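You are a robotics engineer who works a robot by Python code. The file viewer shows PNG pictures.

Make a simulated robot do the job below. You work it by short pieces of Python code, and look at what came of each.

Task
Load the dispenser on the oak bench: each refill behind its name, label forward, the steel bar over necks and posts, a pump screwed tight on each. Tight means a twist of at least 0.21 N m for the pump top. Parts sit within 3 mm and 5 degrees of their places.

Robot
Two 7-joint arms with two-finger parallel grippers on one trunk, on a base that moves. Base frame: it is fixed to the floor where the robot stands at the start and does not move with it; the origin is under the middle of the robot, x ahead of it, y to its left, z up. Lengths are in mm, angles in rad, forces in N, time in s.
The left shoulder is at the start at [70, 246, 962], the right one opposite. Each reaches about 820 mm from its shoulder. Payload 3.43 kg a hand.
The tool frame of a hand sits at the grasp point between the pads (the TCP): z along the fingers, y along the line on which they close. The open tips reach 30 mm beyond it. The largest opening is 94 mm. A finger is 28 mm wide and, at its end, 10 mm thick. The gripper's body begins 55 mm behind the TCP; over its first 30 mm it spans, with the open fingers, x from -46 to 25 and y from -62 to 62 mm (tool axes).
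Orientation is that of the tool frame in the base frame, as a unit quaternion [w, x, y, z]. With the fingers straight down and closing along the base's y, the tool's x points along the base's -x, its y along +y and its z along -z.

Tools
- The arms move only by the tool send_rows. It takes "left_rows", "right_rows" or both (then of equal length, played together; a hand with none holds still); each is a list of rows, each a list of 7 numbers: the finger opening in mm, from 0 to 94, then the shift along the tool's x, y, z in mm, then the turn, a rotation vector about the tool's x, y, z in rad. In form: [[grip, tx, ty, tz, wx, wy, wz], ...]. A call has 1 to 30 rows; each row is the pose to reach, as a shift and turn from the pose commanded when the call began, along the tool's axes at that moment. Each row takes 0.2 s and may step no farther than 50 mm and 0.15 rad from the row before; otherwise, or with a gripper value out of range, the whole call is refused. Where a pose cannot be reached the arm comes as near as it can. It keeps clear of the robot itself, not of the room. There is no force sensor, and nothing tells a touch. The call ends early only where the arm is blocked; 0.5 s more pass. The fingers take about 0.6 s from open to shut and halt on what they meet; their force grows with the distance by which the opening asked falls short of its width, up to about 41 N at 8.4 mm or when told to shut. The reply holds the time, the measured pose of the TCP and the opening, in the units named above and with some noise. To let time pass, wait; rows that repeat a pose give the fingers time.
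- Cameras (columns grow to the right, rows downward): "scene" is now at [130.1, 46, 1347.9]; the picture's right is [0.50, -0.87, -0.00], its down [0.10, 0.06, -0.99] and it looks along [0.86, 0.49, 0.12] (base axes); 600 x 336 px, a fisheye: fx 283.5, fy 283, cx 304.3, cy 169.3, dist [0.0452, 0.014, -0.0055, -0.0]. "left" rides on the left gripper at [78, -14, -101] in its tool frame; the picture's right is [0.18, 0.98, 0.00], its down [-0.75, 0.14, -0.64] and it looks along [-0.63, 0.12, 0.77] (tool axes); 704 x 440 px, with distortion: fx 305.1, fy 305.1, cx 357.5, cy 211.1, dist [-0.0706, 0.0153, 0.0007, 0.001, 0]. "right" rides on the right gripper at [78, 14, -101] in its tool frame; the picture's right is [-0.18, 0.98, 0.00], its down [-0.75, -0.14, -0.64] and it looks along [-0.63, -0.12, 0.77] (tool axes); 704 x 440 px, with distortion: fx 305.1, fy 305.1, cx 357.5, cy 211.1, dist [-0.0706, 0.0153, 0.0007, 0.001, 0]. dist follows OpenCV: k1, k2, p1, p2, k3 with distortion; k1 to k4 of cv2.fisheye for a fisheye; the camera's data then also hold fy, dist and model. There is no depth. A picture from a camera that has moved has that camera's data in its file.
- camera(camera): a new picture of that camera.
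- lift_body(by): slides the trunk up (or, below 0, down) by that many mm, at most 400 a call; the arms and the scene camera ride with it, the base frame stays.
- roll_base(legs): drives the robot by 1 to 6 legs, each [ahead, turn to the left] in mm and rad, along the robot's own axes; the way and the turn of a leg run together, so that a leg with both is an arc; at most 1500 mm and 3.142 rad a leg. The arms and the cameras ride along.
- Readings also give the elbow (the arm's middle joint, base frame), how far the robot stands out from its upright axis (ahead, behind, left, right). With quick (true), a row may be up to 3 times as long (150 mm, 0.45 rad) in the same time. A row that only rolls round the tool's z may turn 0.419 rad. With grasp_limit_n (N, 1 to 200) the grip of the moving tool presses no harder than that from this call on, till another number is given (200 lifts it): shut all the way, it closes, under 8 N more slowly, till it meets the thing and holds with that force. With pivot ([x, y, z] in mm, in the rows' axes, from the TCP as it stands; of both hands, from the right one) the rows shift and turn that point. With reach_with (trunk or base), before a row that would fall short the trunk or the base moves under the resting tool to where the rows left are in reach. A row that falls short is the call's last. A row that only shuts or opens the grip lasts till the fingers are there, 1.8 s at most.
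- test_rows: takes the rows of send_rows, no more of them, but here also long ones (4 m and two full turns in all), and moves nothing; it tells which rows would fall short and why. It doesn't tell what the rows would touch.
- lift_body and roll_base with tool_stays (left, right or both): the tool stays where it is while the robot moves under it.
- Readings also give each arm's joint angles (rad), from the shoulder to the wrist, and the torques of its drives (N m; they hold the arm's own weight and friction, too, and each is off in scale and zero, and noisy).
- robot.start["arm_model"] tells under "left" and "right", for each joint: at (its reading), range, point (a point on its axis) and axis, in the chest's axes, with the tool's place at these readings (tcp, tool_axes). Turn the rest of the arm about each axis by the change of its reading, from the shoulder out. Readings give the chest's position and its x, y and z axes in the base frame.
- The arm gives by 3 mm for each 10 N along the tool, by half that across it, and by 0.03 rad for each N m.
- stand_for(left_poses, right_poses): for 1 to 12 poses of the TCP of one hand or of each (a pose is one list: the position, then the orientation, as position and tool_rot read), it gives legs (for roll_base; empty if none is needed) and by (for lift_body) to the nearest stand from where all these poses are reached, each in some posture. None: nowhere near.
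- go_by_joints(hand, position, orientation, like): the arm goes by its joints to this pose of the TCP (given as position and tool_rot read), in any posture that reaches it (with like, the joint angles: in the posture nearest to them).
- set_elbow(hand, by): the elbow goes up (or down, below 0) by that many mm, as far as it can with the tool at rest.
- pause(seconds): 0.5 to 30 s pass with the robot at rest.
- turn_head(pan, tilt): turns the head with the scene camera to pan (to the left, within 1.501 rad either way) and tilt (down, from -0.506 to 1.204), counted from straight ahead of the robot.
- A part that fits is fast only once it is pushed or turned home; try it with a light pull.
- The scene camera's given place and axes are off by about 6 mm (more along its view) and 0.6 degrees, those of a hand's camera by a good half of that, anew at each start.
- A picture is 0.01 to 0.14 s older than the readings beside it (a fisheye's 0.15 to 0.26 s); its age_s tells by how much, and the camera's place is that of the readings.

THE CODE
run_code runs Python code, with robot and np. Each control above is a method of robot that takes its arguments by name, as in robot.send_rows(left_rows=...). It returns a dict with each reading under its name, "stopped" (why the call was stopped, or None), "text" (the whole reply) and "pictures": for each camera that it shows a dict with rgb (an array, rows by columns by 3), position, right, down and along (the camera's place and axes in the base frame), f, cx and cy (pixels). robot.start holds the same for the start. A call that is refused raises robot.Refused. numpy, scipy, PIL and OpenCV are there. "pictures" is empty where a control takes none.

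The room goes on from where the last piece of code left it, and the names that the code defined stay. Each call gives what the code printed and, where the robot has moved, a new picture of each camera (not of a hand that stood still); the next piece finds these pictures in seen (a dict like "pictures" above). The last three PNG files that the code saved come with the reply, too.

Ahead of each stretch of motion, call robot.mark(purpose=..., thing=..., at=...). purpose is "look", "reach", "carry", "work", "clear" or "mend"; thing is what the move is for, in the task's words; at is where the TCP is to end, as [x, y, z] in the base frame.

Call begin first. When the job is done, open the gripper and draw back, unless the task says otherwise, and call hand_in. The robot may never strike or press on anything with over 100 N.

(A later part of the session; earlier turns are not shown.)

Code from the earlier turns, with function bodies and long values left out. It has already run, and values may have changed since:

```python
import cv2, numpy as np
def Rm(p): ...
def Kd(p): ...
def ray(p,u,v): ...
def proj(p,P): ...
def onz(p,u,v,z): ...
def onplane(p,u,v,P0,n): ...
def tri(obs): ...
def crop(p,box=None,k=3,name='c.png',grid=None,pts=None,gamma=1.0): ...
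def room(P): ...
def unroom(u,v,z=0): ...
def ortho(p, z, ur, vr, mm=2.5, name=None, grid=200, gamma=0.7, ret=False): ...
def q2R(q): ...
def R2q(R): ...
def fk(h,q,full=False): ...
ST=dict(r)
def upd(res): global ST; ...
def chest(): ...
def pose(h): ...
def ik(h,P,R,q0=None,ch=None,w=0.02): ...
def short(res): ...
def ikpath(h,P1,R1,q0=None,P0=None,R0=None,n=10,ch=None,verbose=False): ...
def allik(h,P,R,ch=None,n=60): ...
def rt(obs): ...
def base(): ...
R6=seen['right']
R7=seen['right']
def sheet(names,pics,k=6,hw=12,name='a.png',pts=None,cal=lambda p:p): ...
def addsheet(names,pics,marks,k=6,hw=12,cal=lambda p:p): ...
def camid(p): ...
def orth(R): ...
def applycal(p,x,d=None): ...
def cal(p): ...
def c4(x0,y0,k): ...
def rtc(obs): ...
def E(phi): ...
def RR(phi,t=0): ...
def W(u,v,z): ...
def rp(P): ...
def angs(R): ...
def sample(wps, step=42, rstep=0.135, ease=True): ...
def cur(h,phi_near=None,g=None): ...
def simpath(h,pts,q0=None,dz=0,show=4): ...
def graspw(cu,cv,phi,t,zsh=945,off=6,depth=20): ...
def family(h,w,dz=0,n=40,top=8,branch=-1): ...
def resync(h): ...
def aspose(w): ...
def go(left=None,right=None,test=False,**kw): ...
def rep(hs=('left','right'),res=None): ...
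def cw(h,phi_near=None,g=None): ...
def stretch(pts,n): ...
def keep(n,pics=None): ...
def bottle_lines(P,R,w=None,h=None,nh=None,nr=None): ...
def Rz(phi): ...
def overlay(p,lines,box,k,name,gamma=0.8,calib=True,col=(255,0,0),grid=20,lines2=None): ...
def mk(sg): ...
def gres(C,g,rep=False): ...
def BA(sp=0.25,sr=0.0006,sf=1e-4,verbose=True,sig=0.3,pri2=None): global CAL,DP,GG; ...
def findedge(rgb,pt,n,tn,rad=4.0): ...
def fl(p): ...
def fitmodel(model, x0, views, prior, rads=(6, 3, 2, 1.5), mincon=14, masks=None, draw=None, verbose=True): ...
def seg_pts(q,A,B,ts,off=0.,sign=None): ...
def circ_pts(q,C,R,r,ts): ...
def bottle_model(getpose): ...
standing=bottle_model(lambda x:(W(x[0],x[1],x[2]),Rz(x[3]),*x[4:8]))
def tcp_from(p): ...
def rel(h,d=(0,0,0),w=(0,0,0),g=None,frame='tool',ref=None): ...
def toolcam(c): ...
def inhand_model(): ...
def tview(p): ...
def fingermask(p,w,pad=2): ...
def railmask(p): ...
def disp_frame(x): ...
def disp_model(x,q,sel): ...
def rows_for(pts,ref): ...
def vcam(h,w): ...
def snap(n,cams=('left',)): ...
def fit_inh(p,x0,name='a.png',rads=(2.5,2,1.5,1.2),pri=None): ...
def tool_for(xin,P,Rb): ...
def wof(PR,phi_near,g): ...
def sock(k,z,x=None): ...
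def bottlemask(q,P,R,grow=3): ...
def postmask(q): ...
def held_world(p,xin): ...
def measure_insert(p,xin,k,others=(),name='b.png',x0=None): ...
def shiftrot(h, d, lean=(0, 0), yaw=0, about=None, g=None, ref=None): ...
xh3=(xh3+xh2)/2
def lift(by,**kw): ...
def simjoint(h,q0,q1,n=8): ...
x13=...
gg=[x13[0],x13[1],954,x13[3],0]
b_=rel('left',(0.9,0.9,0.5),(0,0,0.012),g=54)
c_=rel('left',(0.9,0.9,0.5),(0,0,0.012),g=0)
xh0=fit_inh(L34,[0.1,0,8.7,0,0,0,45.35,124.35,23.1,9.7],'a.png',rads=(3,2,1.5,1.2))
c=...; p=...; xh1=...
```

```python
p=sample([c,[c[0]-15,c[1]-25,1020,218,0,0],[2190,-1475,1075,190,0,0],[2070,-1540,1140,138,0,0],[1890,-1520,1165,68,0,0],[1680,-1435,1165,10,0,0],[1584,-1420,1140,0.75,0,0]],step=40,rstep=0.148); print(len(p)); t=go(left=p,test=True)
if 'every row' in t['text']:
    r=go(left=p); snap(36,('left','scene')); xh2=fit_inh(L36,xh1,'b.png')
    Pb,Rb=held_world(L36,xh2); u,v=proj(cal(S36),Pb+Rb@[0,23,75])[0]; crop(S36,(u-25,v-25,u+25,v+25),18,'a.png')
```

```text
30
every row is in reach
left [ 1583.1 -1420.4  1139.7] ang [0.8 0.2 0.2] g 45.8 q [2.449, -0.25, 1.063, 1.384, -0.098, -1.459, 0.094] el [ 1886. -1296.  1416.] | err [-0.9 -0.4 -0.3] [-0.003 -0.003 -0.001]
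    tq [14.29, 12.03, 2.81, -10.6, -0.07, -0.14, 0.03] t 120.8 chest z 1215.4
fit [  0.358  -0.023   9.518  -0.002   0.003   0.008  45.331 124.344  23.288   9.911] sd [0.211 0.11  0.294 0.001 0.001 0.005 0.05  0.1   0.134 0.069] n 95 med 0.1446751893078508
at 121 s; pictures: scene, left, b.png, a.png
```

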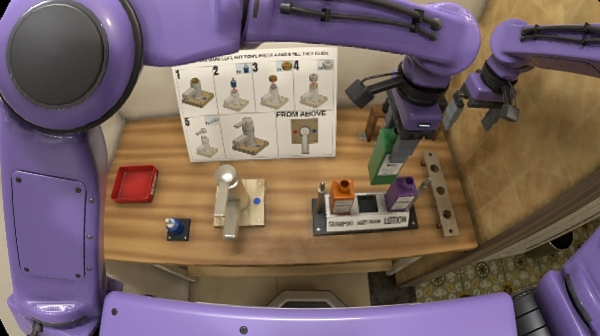

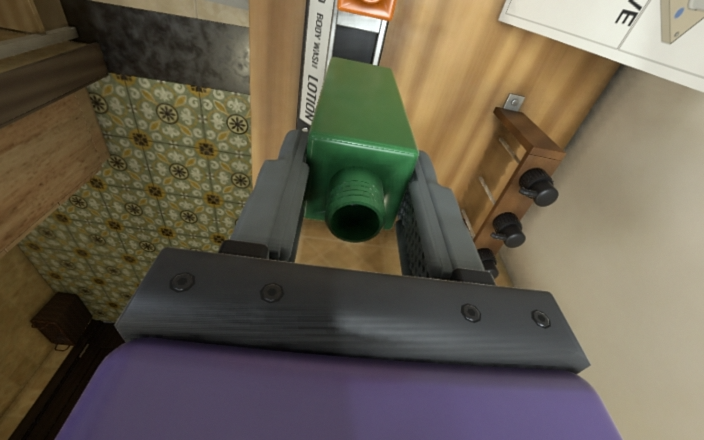

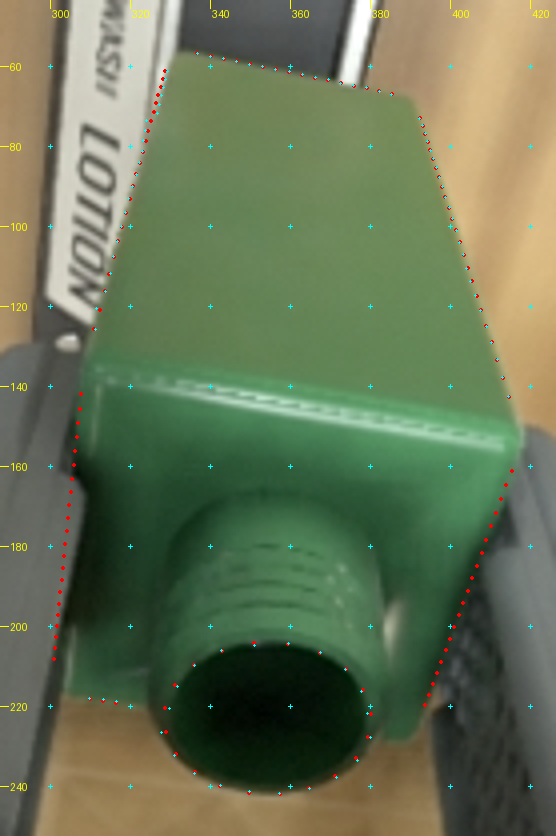

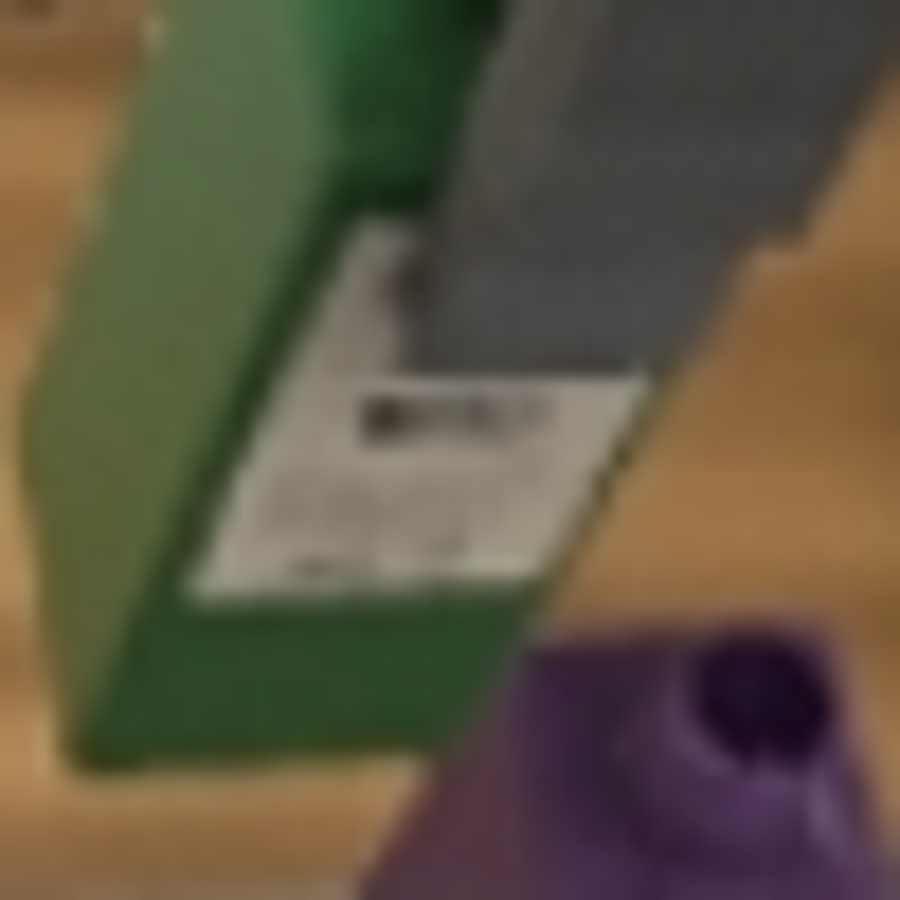

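```python
xh2=(xh1+xh2)/2; xh2[5]=0.006
hv=wof(tool_for(xh2,sock(0,874),Rz(0.75)),0,0); print(hv)
c=cw('left',0,0); p=sample([c,hv],step=28)
t=go(left=list(p)+[[hv[0],hv[1],963,*hv[3:]]],test=True)
robot.mark(purpose="carry",thing="green BODY WASH refill",at=list(W(hv[0],hv[1],965)))
r=go(left=p); snap(37)
xd37,d,lean,yaw=measure_insert(L37,xh2,0,others=()); crop(L37,(280,0,450,130),9,'c.png',grid=20)
```

```text
[np.float64(1581.8097120408224), np.float64(-1420.4425657022925), np.float64(1007.7310685846178), np.float64(1.09381847102469), np.float64(0.15293481643330933), 0]
every row is in reach
left [ 1581.2 -1418.9  1005.8] ang [0.9 0.  0.1] g 45.8 q [2.182, -0.309, 0.991, 1.456, -0.445, -1.189, 0.147] el [ 1868. -1341.  1352.] | err [-0.6  1.5 -1.9] [-0.002  0.002  0.003]
    tq [15.14, 9.73, 3.71, -7.99, -0.11, -0.16, 0.03] t 122.6 chest z 1215.0
fit [ 1582.889 -1417.432   870.896     1.05     69.96     48.05     47.686     5.697     9.85 ] sd [0.417 0.698 2.322 0.706 0.02  0.1   0.321 0.302 0.3  ] n 21 med 0.13692846449593296
foot - socket (u,v,z) [-1.27 -0.89  1.1 ] axis lean u,v deg [-0.05  0.26] yaw off -0.39
at 123 s; pictures: scene, left, b.png, c.png
```

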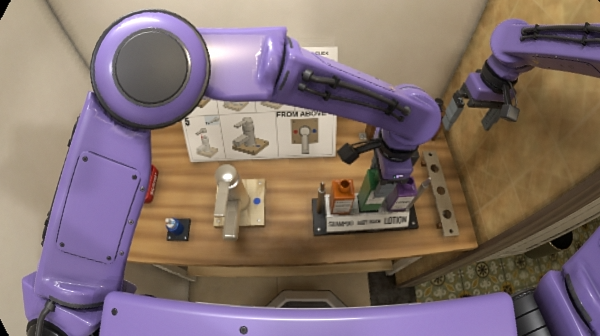

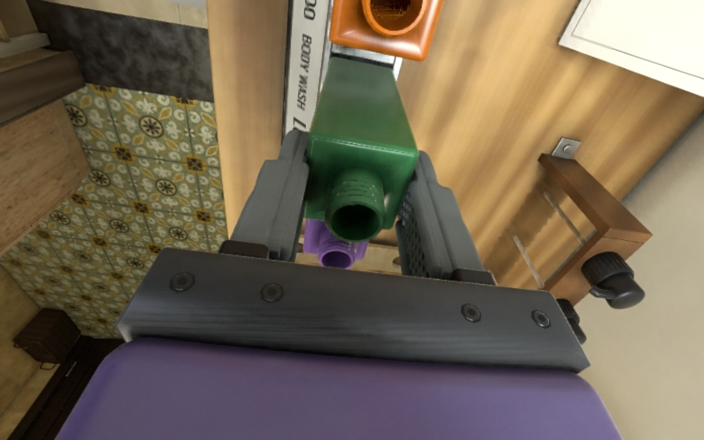

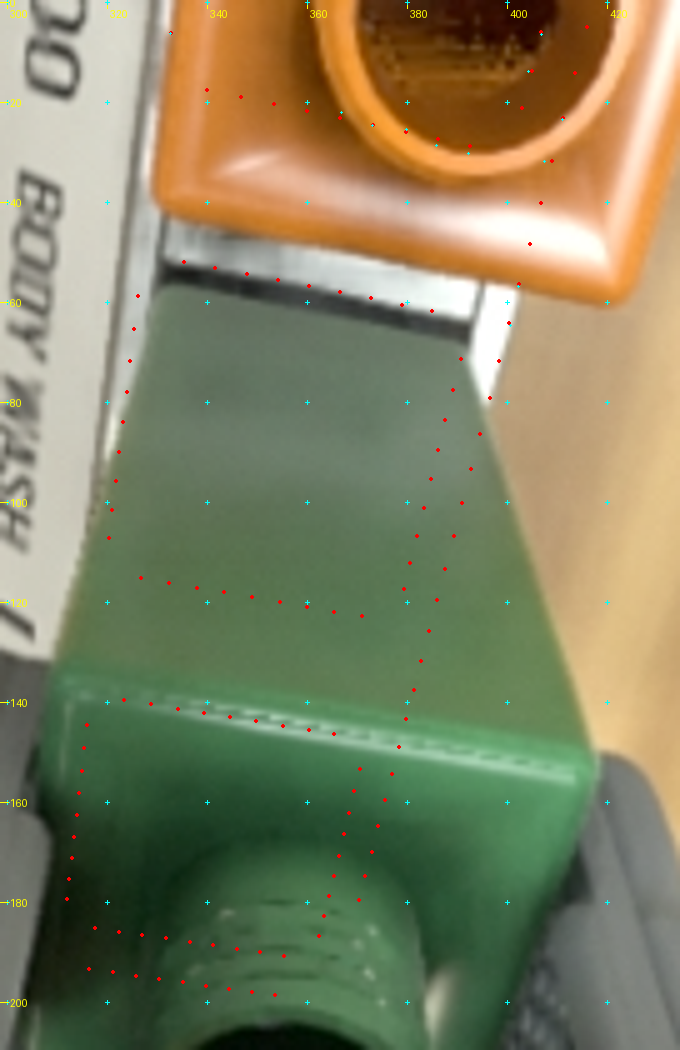

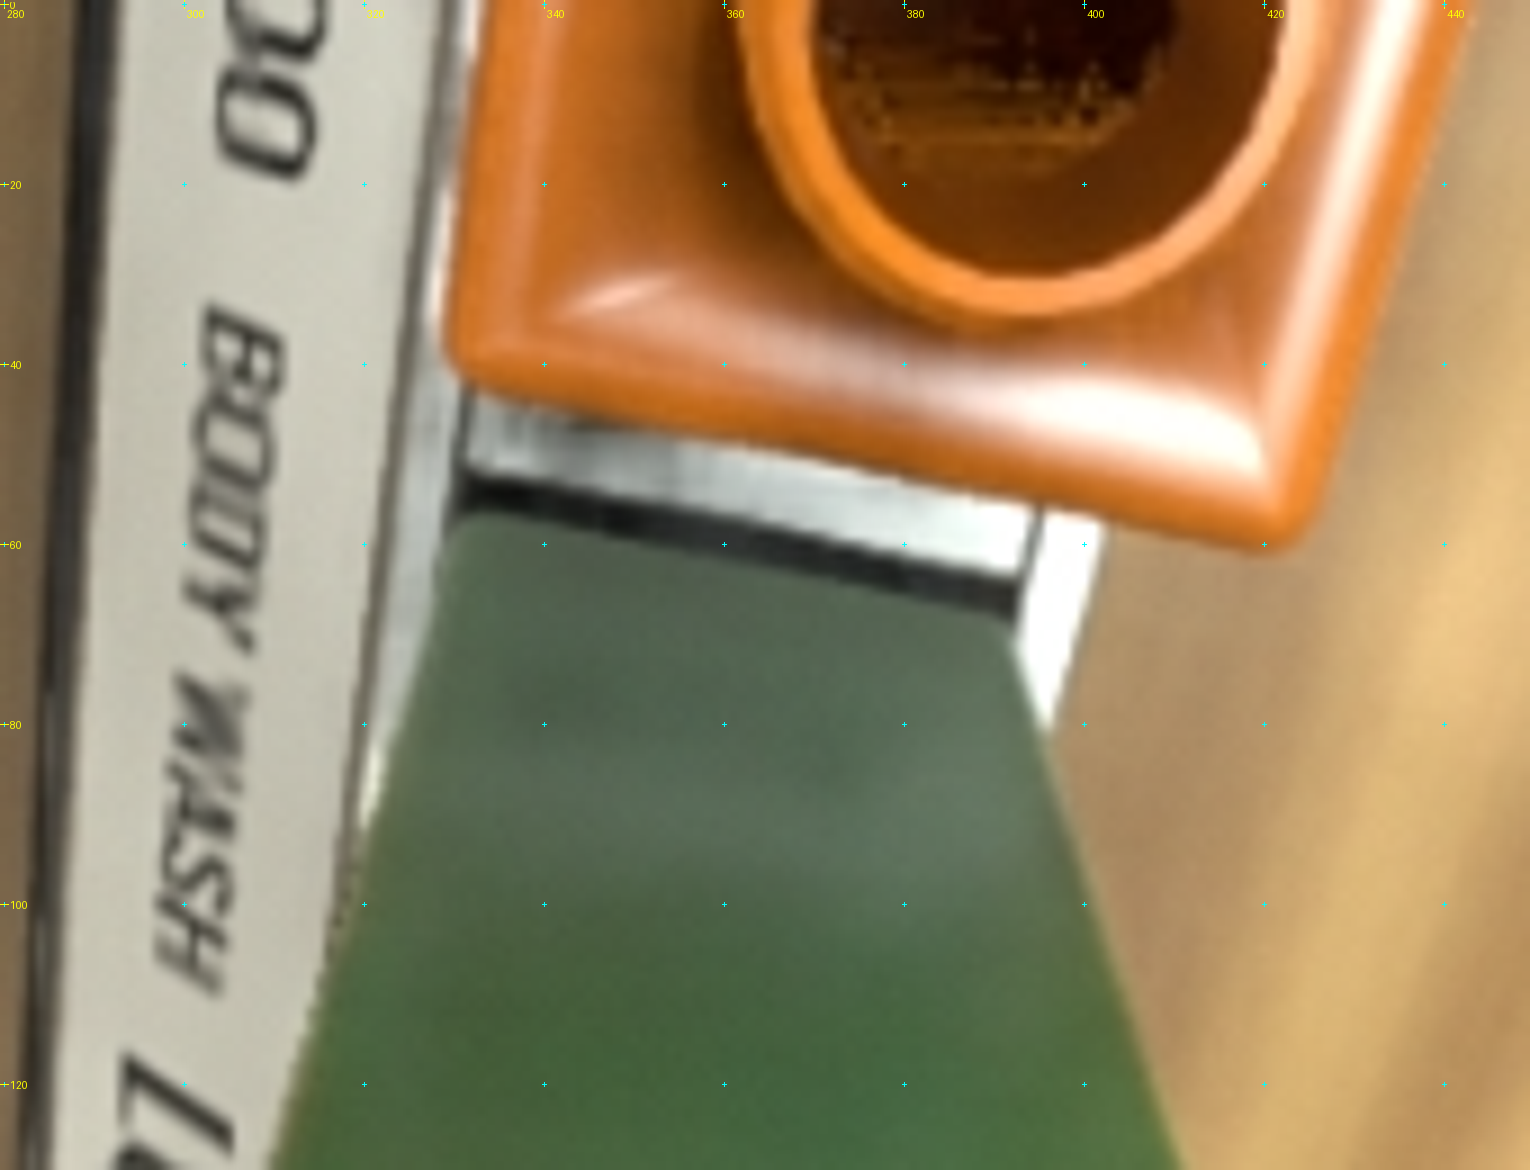

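```python
a9=c4(280,0,9)
def by_corners(p,xin,A,B,z=865.0):
    q=cal(p); a,b=rp(onz(q,*A,z)),rp(onz(q,*B,z)); cen=(a+b)/2-[24.0,0.3,0]; Pb,Rb=held_world(p,xin)
    print('width',round(np.linalg.norm(a-b),2),'foot - socket',np.round(rp(Pb)-cen,2)); return rp(Pb)-cen
by_corners(L27,xh3,a9(449,470),a9(997,579)); by_corners(L28,xh3,a9(441,466),a9(1020,573)); d=by_corners(L37,xh2,a9(462,470),a9(1026,577))
```

```text
width 46.5 foot - socket [ 1.65 -0.61 11.72]
width 46.83 foot - socket [-1.27 -0.71  0.96]
width 46.9 foot - socket [0.32 1.08 6.99]
at 123 s; pictures: none, as the robot has not moved
```

```python
r=go(left=[shiftrot('left',(-0.4,-0.7,-5),g=0)]); snap(38); crop(L38,(280,0,450,130),9,'c.png',grid=20)
```

```text
left [ 1580.8 -1420.4  1001.3] ang [0.9 0.  0.1] g 45.8 q [2.152, -0.309, 0.997, 1.443, -0.475, -1.196, 0.161] el [ 1869. -1345.  1349.] | err [-0.6  0.8 -1.4] [-0.002  0.002  0.003]
    tq [15.08, 8.62, 3.61, -7.79, -0.22, -0.12, -0.04] t 123.3 chest z 1215.6
at 123 s; pictures: scene, left, c.png
```

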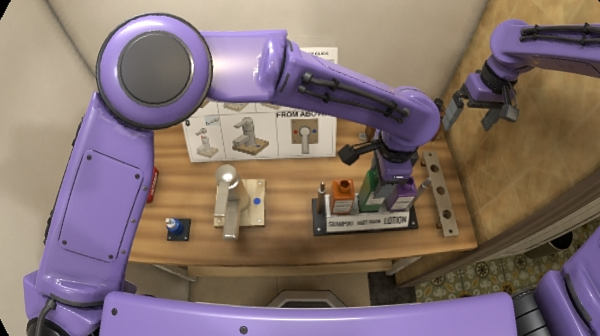

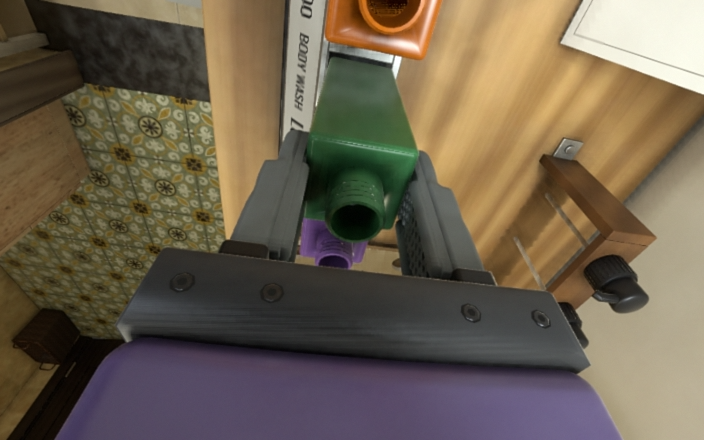

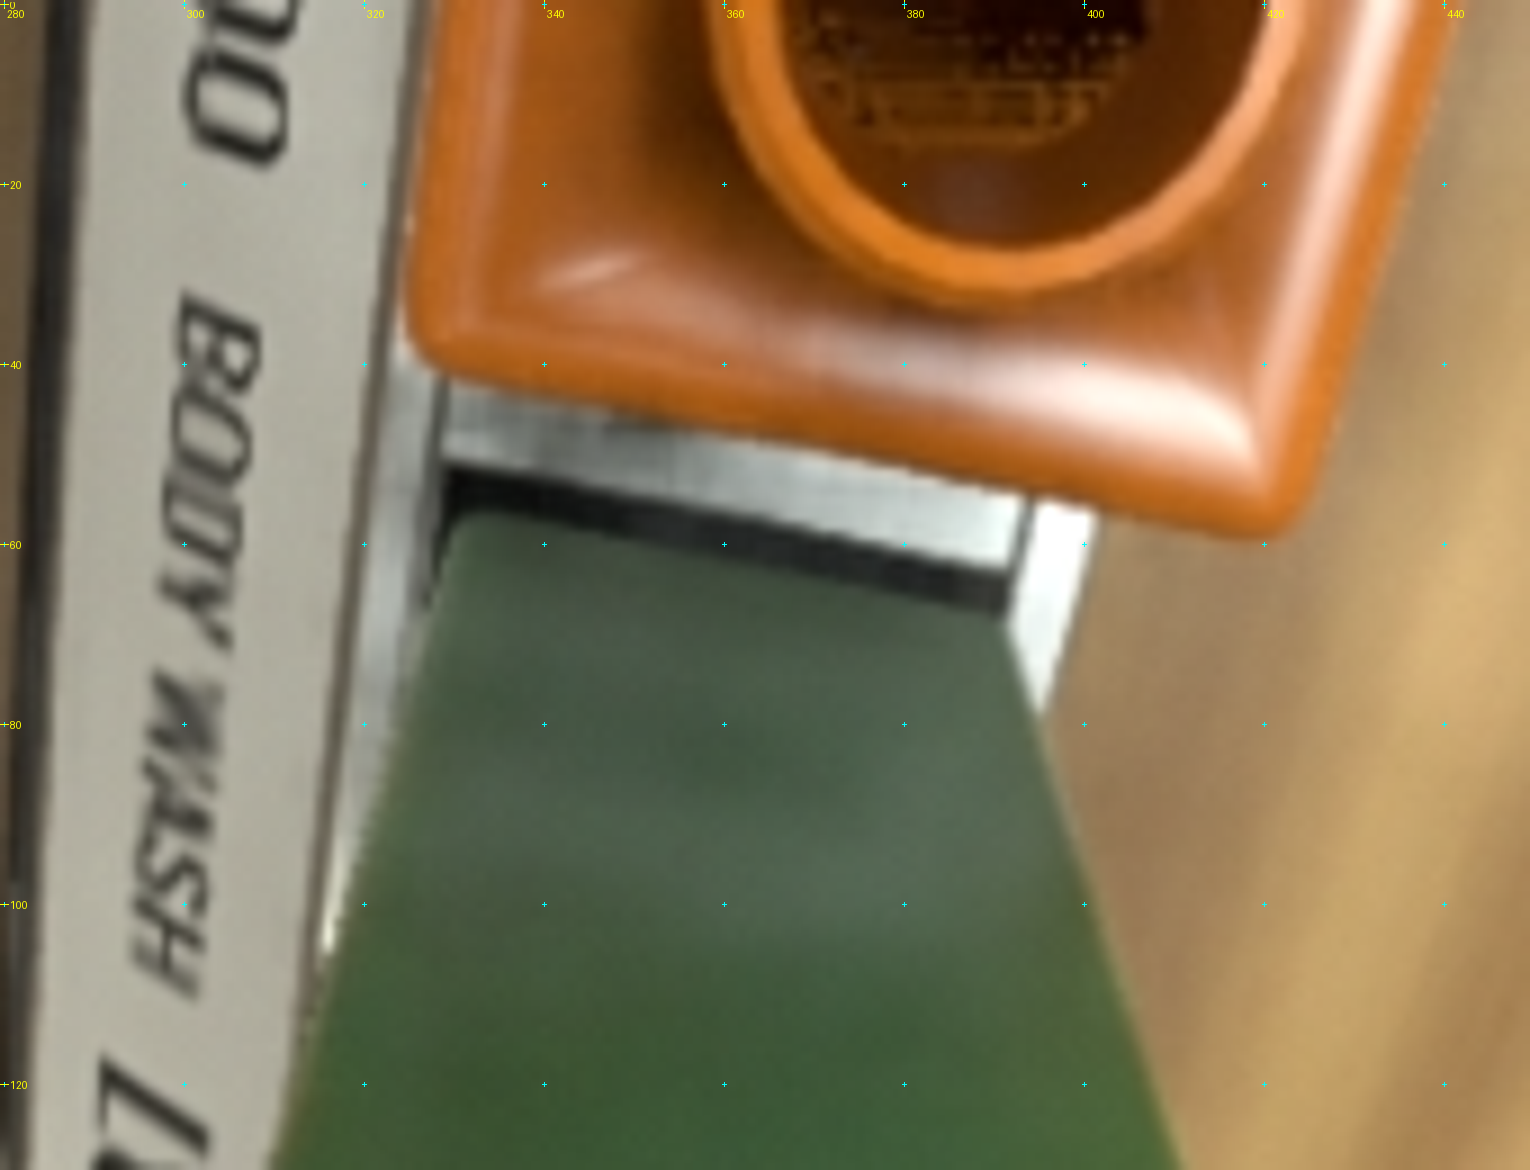

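```python
d=by_corners(L38,xh2,a9(437,460),a9(1014,569))
a_=shiftrot('left',(0.8,0.8,0),g=0)
r=go(left=[a_,a_,shiftrot('left',(0.9,0.9,-4),g=0),shiftrot('left',(0.9,0.9,-10),g=0)]); snap(39); crop(L39,(280,0,450,130),9,'c.png',grid=20); xh4=fit_inh(L39,xh2,'a.png')
```

```text
width 46.8 foot - socket [-1.24 -0.91  1.7 ]
left [ 1581.4 -1420.    991.4] ang [ 0.9  0.1 -0. ] g 45.8 q [2.114, -0.302, 1.0, 1.445, -0.52, -1.192, 0.18] el [ 1870. -1349.  1340.] | err [-0.9  0.2 -1.3] [0.001 0.001 0.003]
    tq [15.7, 9.47, 3.72, -7.53, -0.28, -0.22, -0.03] t 124.5 chest z 1215.7
fit [  0.317   0.079  10.285  -0.      0.003   0.003  45.33  124.352  23.259   9.444] sd [0.264 0.092 0.338 0.002 0.002 0.008 0.05  0.1   0.095 0.067] n 94 med 0.1799471073386419
at 124 s; pictures: scene, left, c.png, a.png
```

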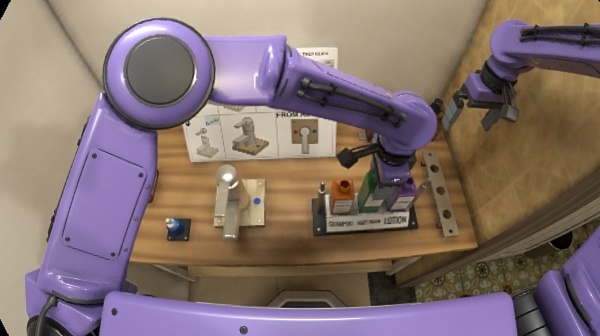

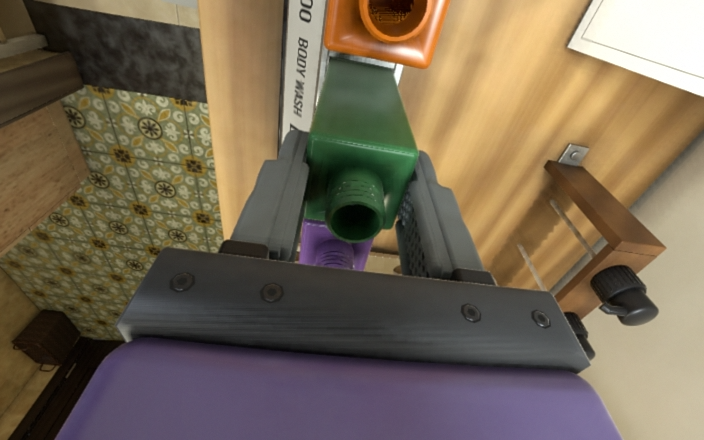

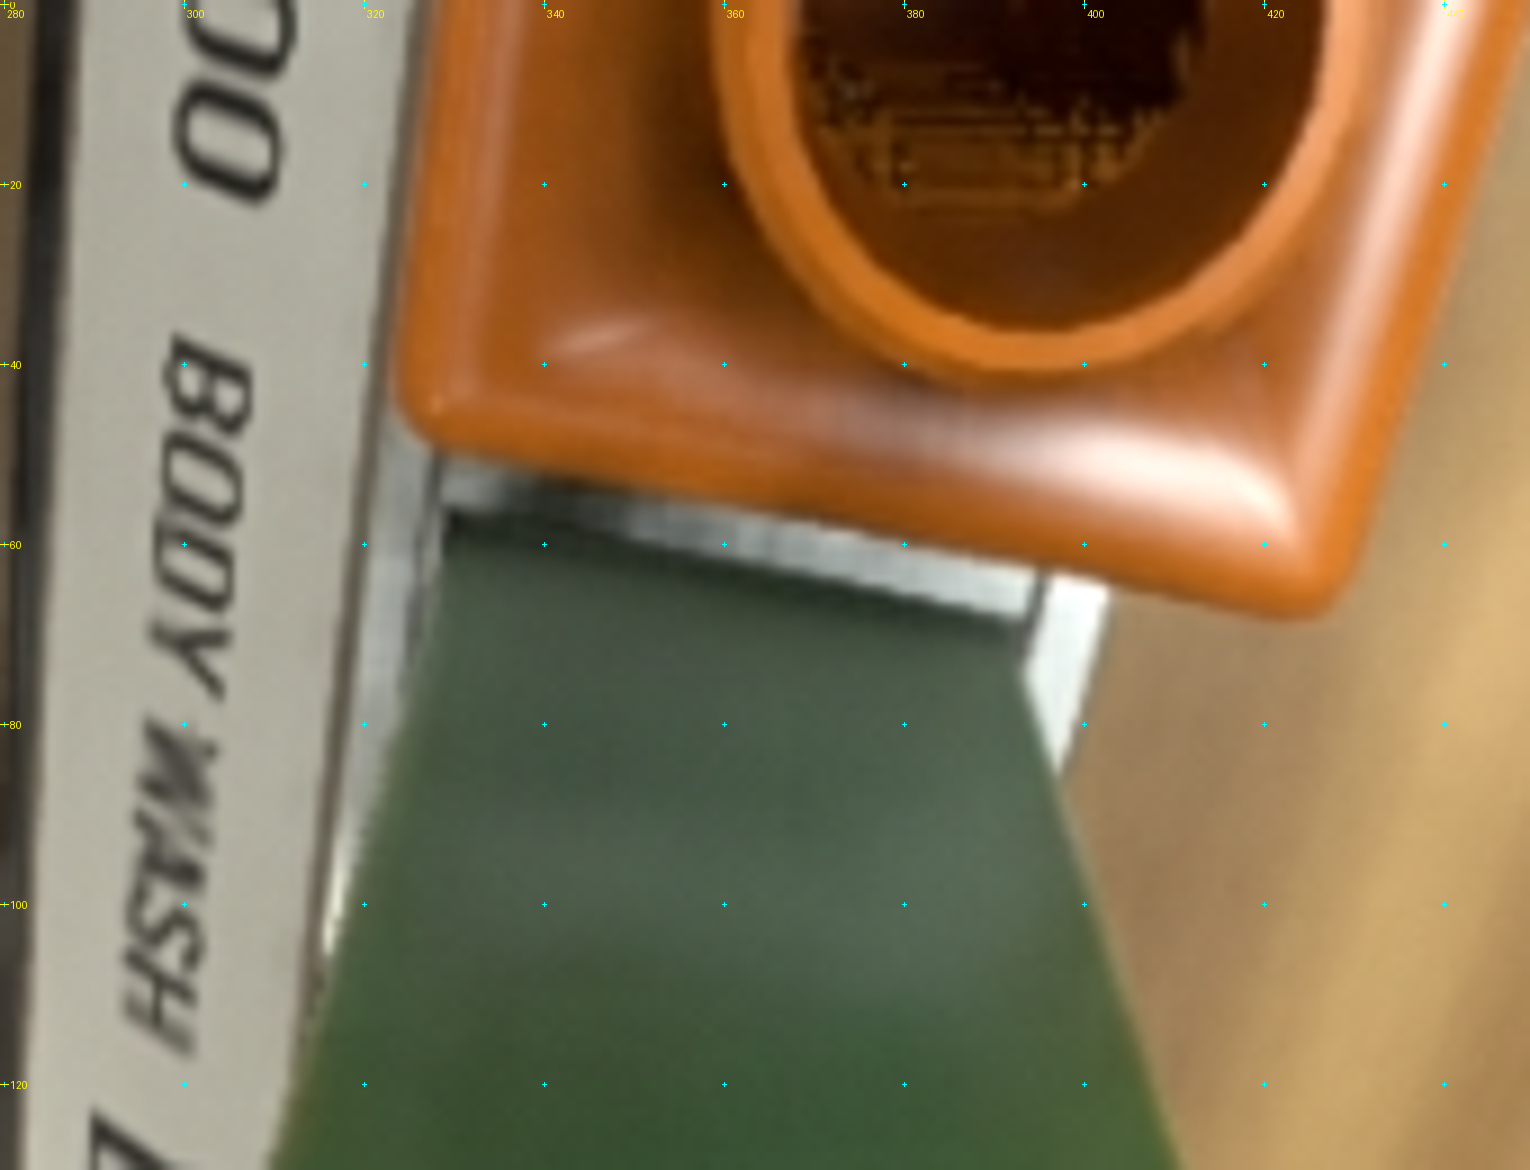

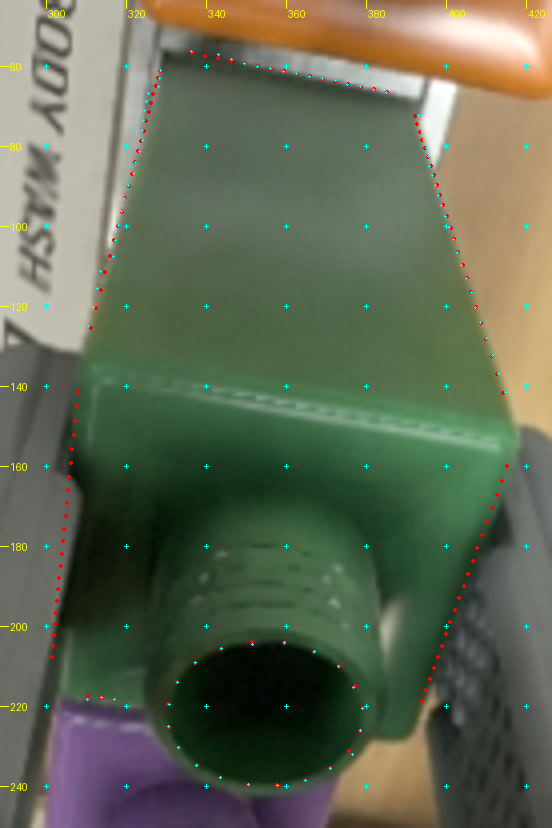

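```python
r=go(left=[shiftrot('left',(0.2,0.1,-9),g=0),shiftrot('left',(0.4,0.2,-19),g=0),shiftrot('left',(0.4,0.2,-25),g=0)])
zt=ST['left_position'][2]
if zt<968:
    robot.mark(purpose="clear",thing="green BODY WASH refill",at=list(W(1850,-1420,1085)))
    r=go(left=[rel('left',g=58)])
    r=lift(40)
    c=cw('left',0,58); p=sample([c,[c[0]+15,c[1],1045,0.8,0,60],[1700,-1420,1080,0.8,7,70],[1850,-1420,1085,0.8,15,80]]); simpath('left',p)
    r=go(left=p)
```

```text
left [ 1582.6 -1419.3   967.6] ang [0.9 0.3 0. ] g 45.8 q [2.037, -0.297, 0.998, 1.44, -0.614, -1.178, 0.215] el [ 1869. -1360.  1320.] | err [-0.1  0.7 -0.1] [-0.    -0.002  0.003]
    tq [15.8, 7.8, 4.16, -6.55, -0.07, -0.35, 0.01] t 125.5 chest z 1213.9
left [ 1582.9 -1418.9   966.5] ang [0.9 0.3 0. ] g 57.6 q [2.037, -0.293, 0.998, 1.442, -0.614, -1.176, 0.213] el [ 1870. -1357.  1319.] | err [ 0.2  1.1 -1.2] [-0.    -0.002  0.003]
    tq [15.15, 6.35, 3.8, -6.23, 0.0, -0.31, 0.03] t 126.0 chest z 1213.9
chest 1213.9 -> 1253.6 None
left [ 1582.8 -1420.   1005.8] ang [0.9 0.3 0. ] g 57.6 q [2.023, -0.291, 1.005, 1.44, -0.628, -1.185, 0.223] el [ 1871. -1360.  1357.] | err [ 0.1  0.  -1.9] [-0.    -0.002  0.003]
    tq [15.01, 7.48, 4.45, -5.58, -0.05, -0.29, 0.01] t 127.3 chest z 1253.6
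right [ 1378.2 -1511.4  1125.1] ang [90.5 -0.2  0.2] g 94.0 q [2.74, 0.304, -0.091, 1.805, -0.01, -1.079, 0.225] el [ 1401. -1230.  1494.] | err [ 0.2 -1.4  0.1] [-0.003  0.003  0.002]
    tq [14.19, -3.56, 2.28, -5.6, 0.02, -0.14, 0.06] t 127.3 chest z 1253.6
   [ 1681. -1420.  1078.     1.     6.] [ 2.22  0.14  1.04  1.87 -0.68 -1.12  0.17] err 0.0 0.0 el [ 1994. -1355.  1417.]
   [ 1829. -1420.  1085.     1.    14.] [ 2.32  0.75  0.87  2.25 -0.84 -1.08 -0.05] err 0.0 0.0 el [ 2162. -1299.  1395.]
   [ 1850. -1420.  1085.     1.    15.] [ 2.34  0.85  0.83  2.28 -0.85 -1.11 -0.09] err 0.0 0.0 el [ 2184. -1284.  1384.]
left [ 1849.  -1419.2  1083.4] ang [ 0.9 14.8  0.2] g 80.0 q [2.342, 0.84, 0.829, 2.279, -0.859, -1.098, -0.086] el [ 2184. -1285.  1384.] | err [-1.   0.8 -1.6] [-0.005  0.004 -0.002]
    tq [13.07, -2.2, 4.19, -3.23, -0.09, -0.07, 0.01] t 129.8 chest z 1253.5
at 130 s; pictures: scene, right, left
```

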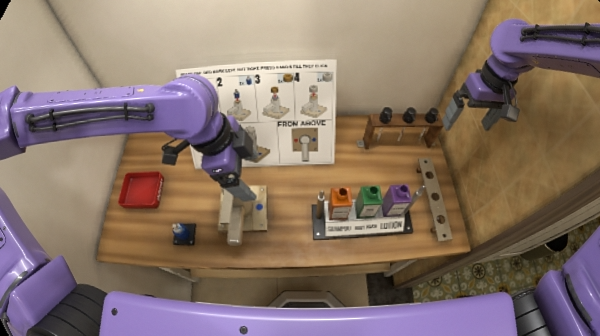

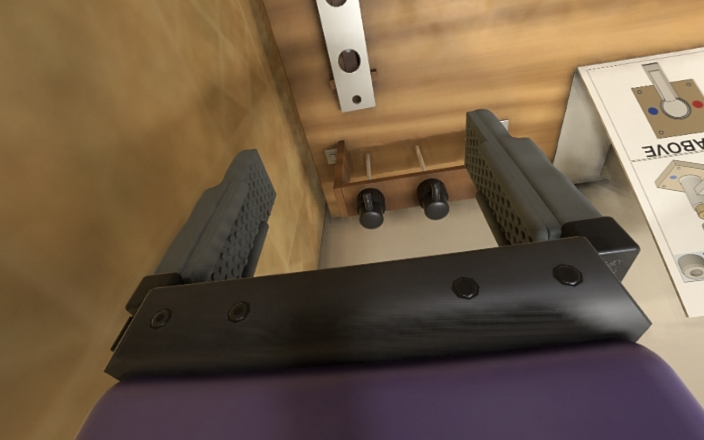

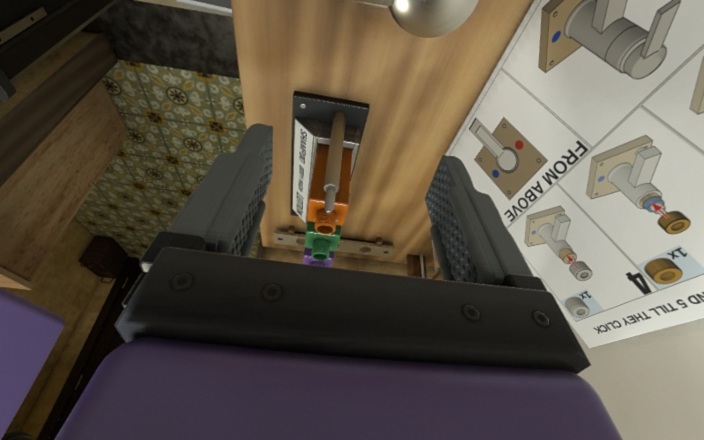

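```python
keep(40)
def bar_model(getpose):
    def m(x,q,sel):
        P,R,w,L,rb,rs,pit,so=getpose(x); out=[]
        for s_ in(-1,1):
            out.append(seg_pts(q,P+R@[-L/2,s_*w/2,0],P+R@[L/2,s_*w/2,0],np.linspace(.03,.97,50)))
            out.append(seg_pts(q,P+R@[s_*L/2,-w/2,0],P+R@[s_*L/2,w/2,0],np.linspace(.15,.85,7)))
            out.append(circ_pts(q,P+R@[s_*so,0,0],R,rs,np.linspace(0,6.283,12,endpoint=False)))
        for k in(-1,0,1): out.append(circ_pts(q,P+R@[k*pit,0,0],R,rb,np.linspace(0,6.283,24,endpoint=False)))
        return np.concatenate([o[0] for o in out]),np.concatenate([o[1] for o in out]),1
    return m
barw=bar_model(lambda x:(W(*x[:3]),Rz(x[3]),*x[4:10]))
vs=[R8,R6,R7,R40]
xb=fitmodel(barw,[1363.1,-1457.4,839.3,90.9,40,262,13,5.7,70,116.7],[cal(p) for p in vs],[2,2,2,1,3,6,1,1,.1,.5],rads=(4,3,2,1.5),mincon=18,masks=[railmask(p)|fingermask(p,94)|postmask(cal(p)) for p in vs],draw=[('a.png',5),('b.png',5),('c.png',5)])
```

```text
fit [ 1363.723 -1457.425   840.429    90.639    44.218   259.417    13.138     5.26     69.886   116.578] sd [0.128 0.087 0.249 0.041 0.111 0.36  0.058 0.113 0.091 0.15 ] n 444 med 0.2347200746725498
at 130 s; pictures: a.png, b.png, c.png
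```

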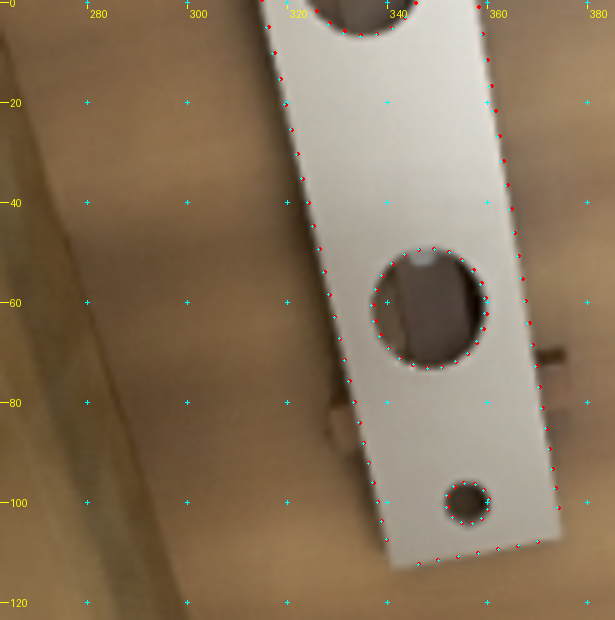

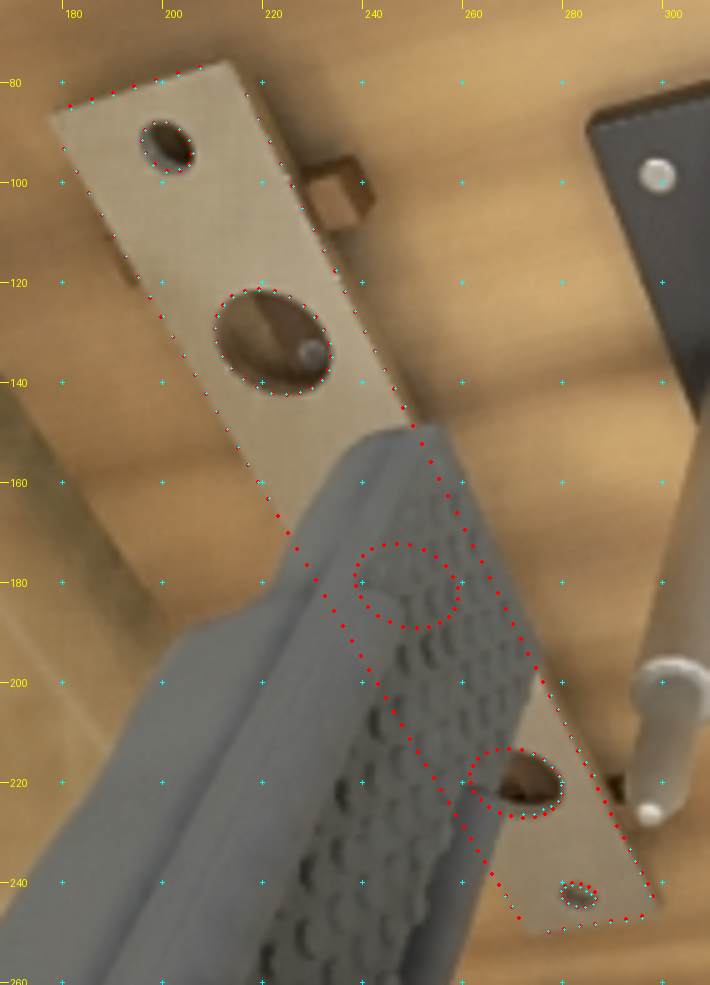

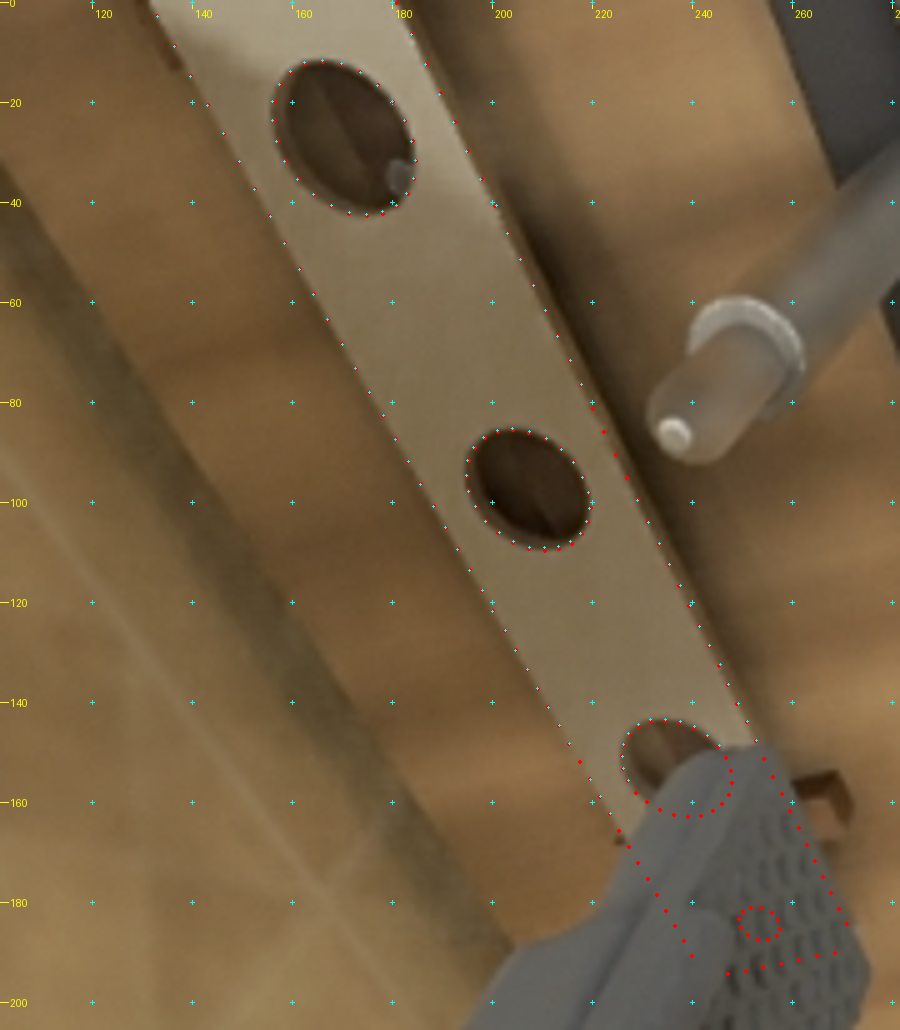

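```python
pb=[xb[0],xb[1],915,90.6,0,62]
c=cw('right',90,94); p=sample([c,[1366,-1465,1010,90.6,0,70],pb],step=42); simpath('right',list(p)+[[*pb[:2],864,*pb[3:]]],show=2)
t=go(right=p,test=True)
if 'every row' in t['text']:
    robot.mark(purpose="reach",thing="steel bar",at=list(W(xb[0],xb[1],864)))
    r=go(right=p); snap(41,('right',))
    xb1=fitmodel(barw,xb,[cal(R41)],[3,3,3,1,.5,.1,.3,.1,.1,.1],rads=(6,4,3,2,1.5),mincon=18,masks=[railmask(R41)|fingermask(R41,62)],draw=[('a.png',4)])
    P,R=tcp_from(R41); print('bar top centre in tool',R.T@(W(*xb1[:3])-P),angs(R))
    crop(R41,(220,0,500,270),6,'b.png',grid=20,gamma=0.7)
```

```text
[ 1371. -1484.  1075.    91.     0.] [ 2.71  0.32 -0.14  1.93 -0.11 -0.88  0.17] err 0.0 0.0 el [ 1393. -1235.  1489.]
   [ 1366. -1465.  1007.    91.     0.] [ 2.57  0.35 -0.16  1.98 -0.21 -0.65  0.12] err 0.0 0.0 el [ 1385. -1264.  1465.]
   [ 1364. -1458.   936.    91.     0.] [ 2.36  0.37 -0.14  1.94 -0.28 -0.46  0.08] err 0.0 0.0 el [ 1380. -1303.  1424.]
   [ 1364. -1457.   864.    91.     0.] [ 2.12  0.37 -0.09  1.82 -0.32 -0.33  0.05] err 0.0 0.0 el [ 1378. -1338.  1367.]
every row is in reach
right [ 1364.2 -1455.4   916. ] ang [90.6 -0.1 -0. ] g 62.2 q [2.295, 0.361, -0.14, 1.913, -0.274, -0.412, 0.051] el [ 1381. -1318.  1411.] | err [0.4 2.  1. ] [0.001 0.002 0.001]
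    tq [14.82, -2.59, 1.58, -2.44, -0.1, -0.17, 0.04] t 131.9 chest z 1252.3
fit [ 1363.371 -1457.362   838.166    90.728    43.99    259.417    13.231     5.446    69.882   116.577] sd [0.033 0.126 0.274 0.032 0.093 0.1   0.043 0.188 0.093 0.098] n 144 med 0.06194113252899239
bar top centre in tool [-1.125 -0.907 76.796] (np.float64(90.57574712493128), np.float64(-0.15892846162760169), np.float64(0.004165158644846105))
at 132 s; pictures: scene, right, a.png, b.png
```

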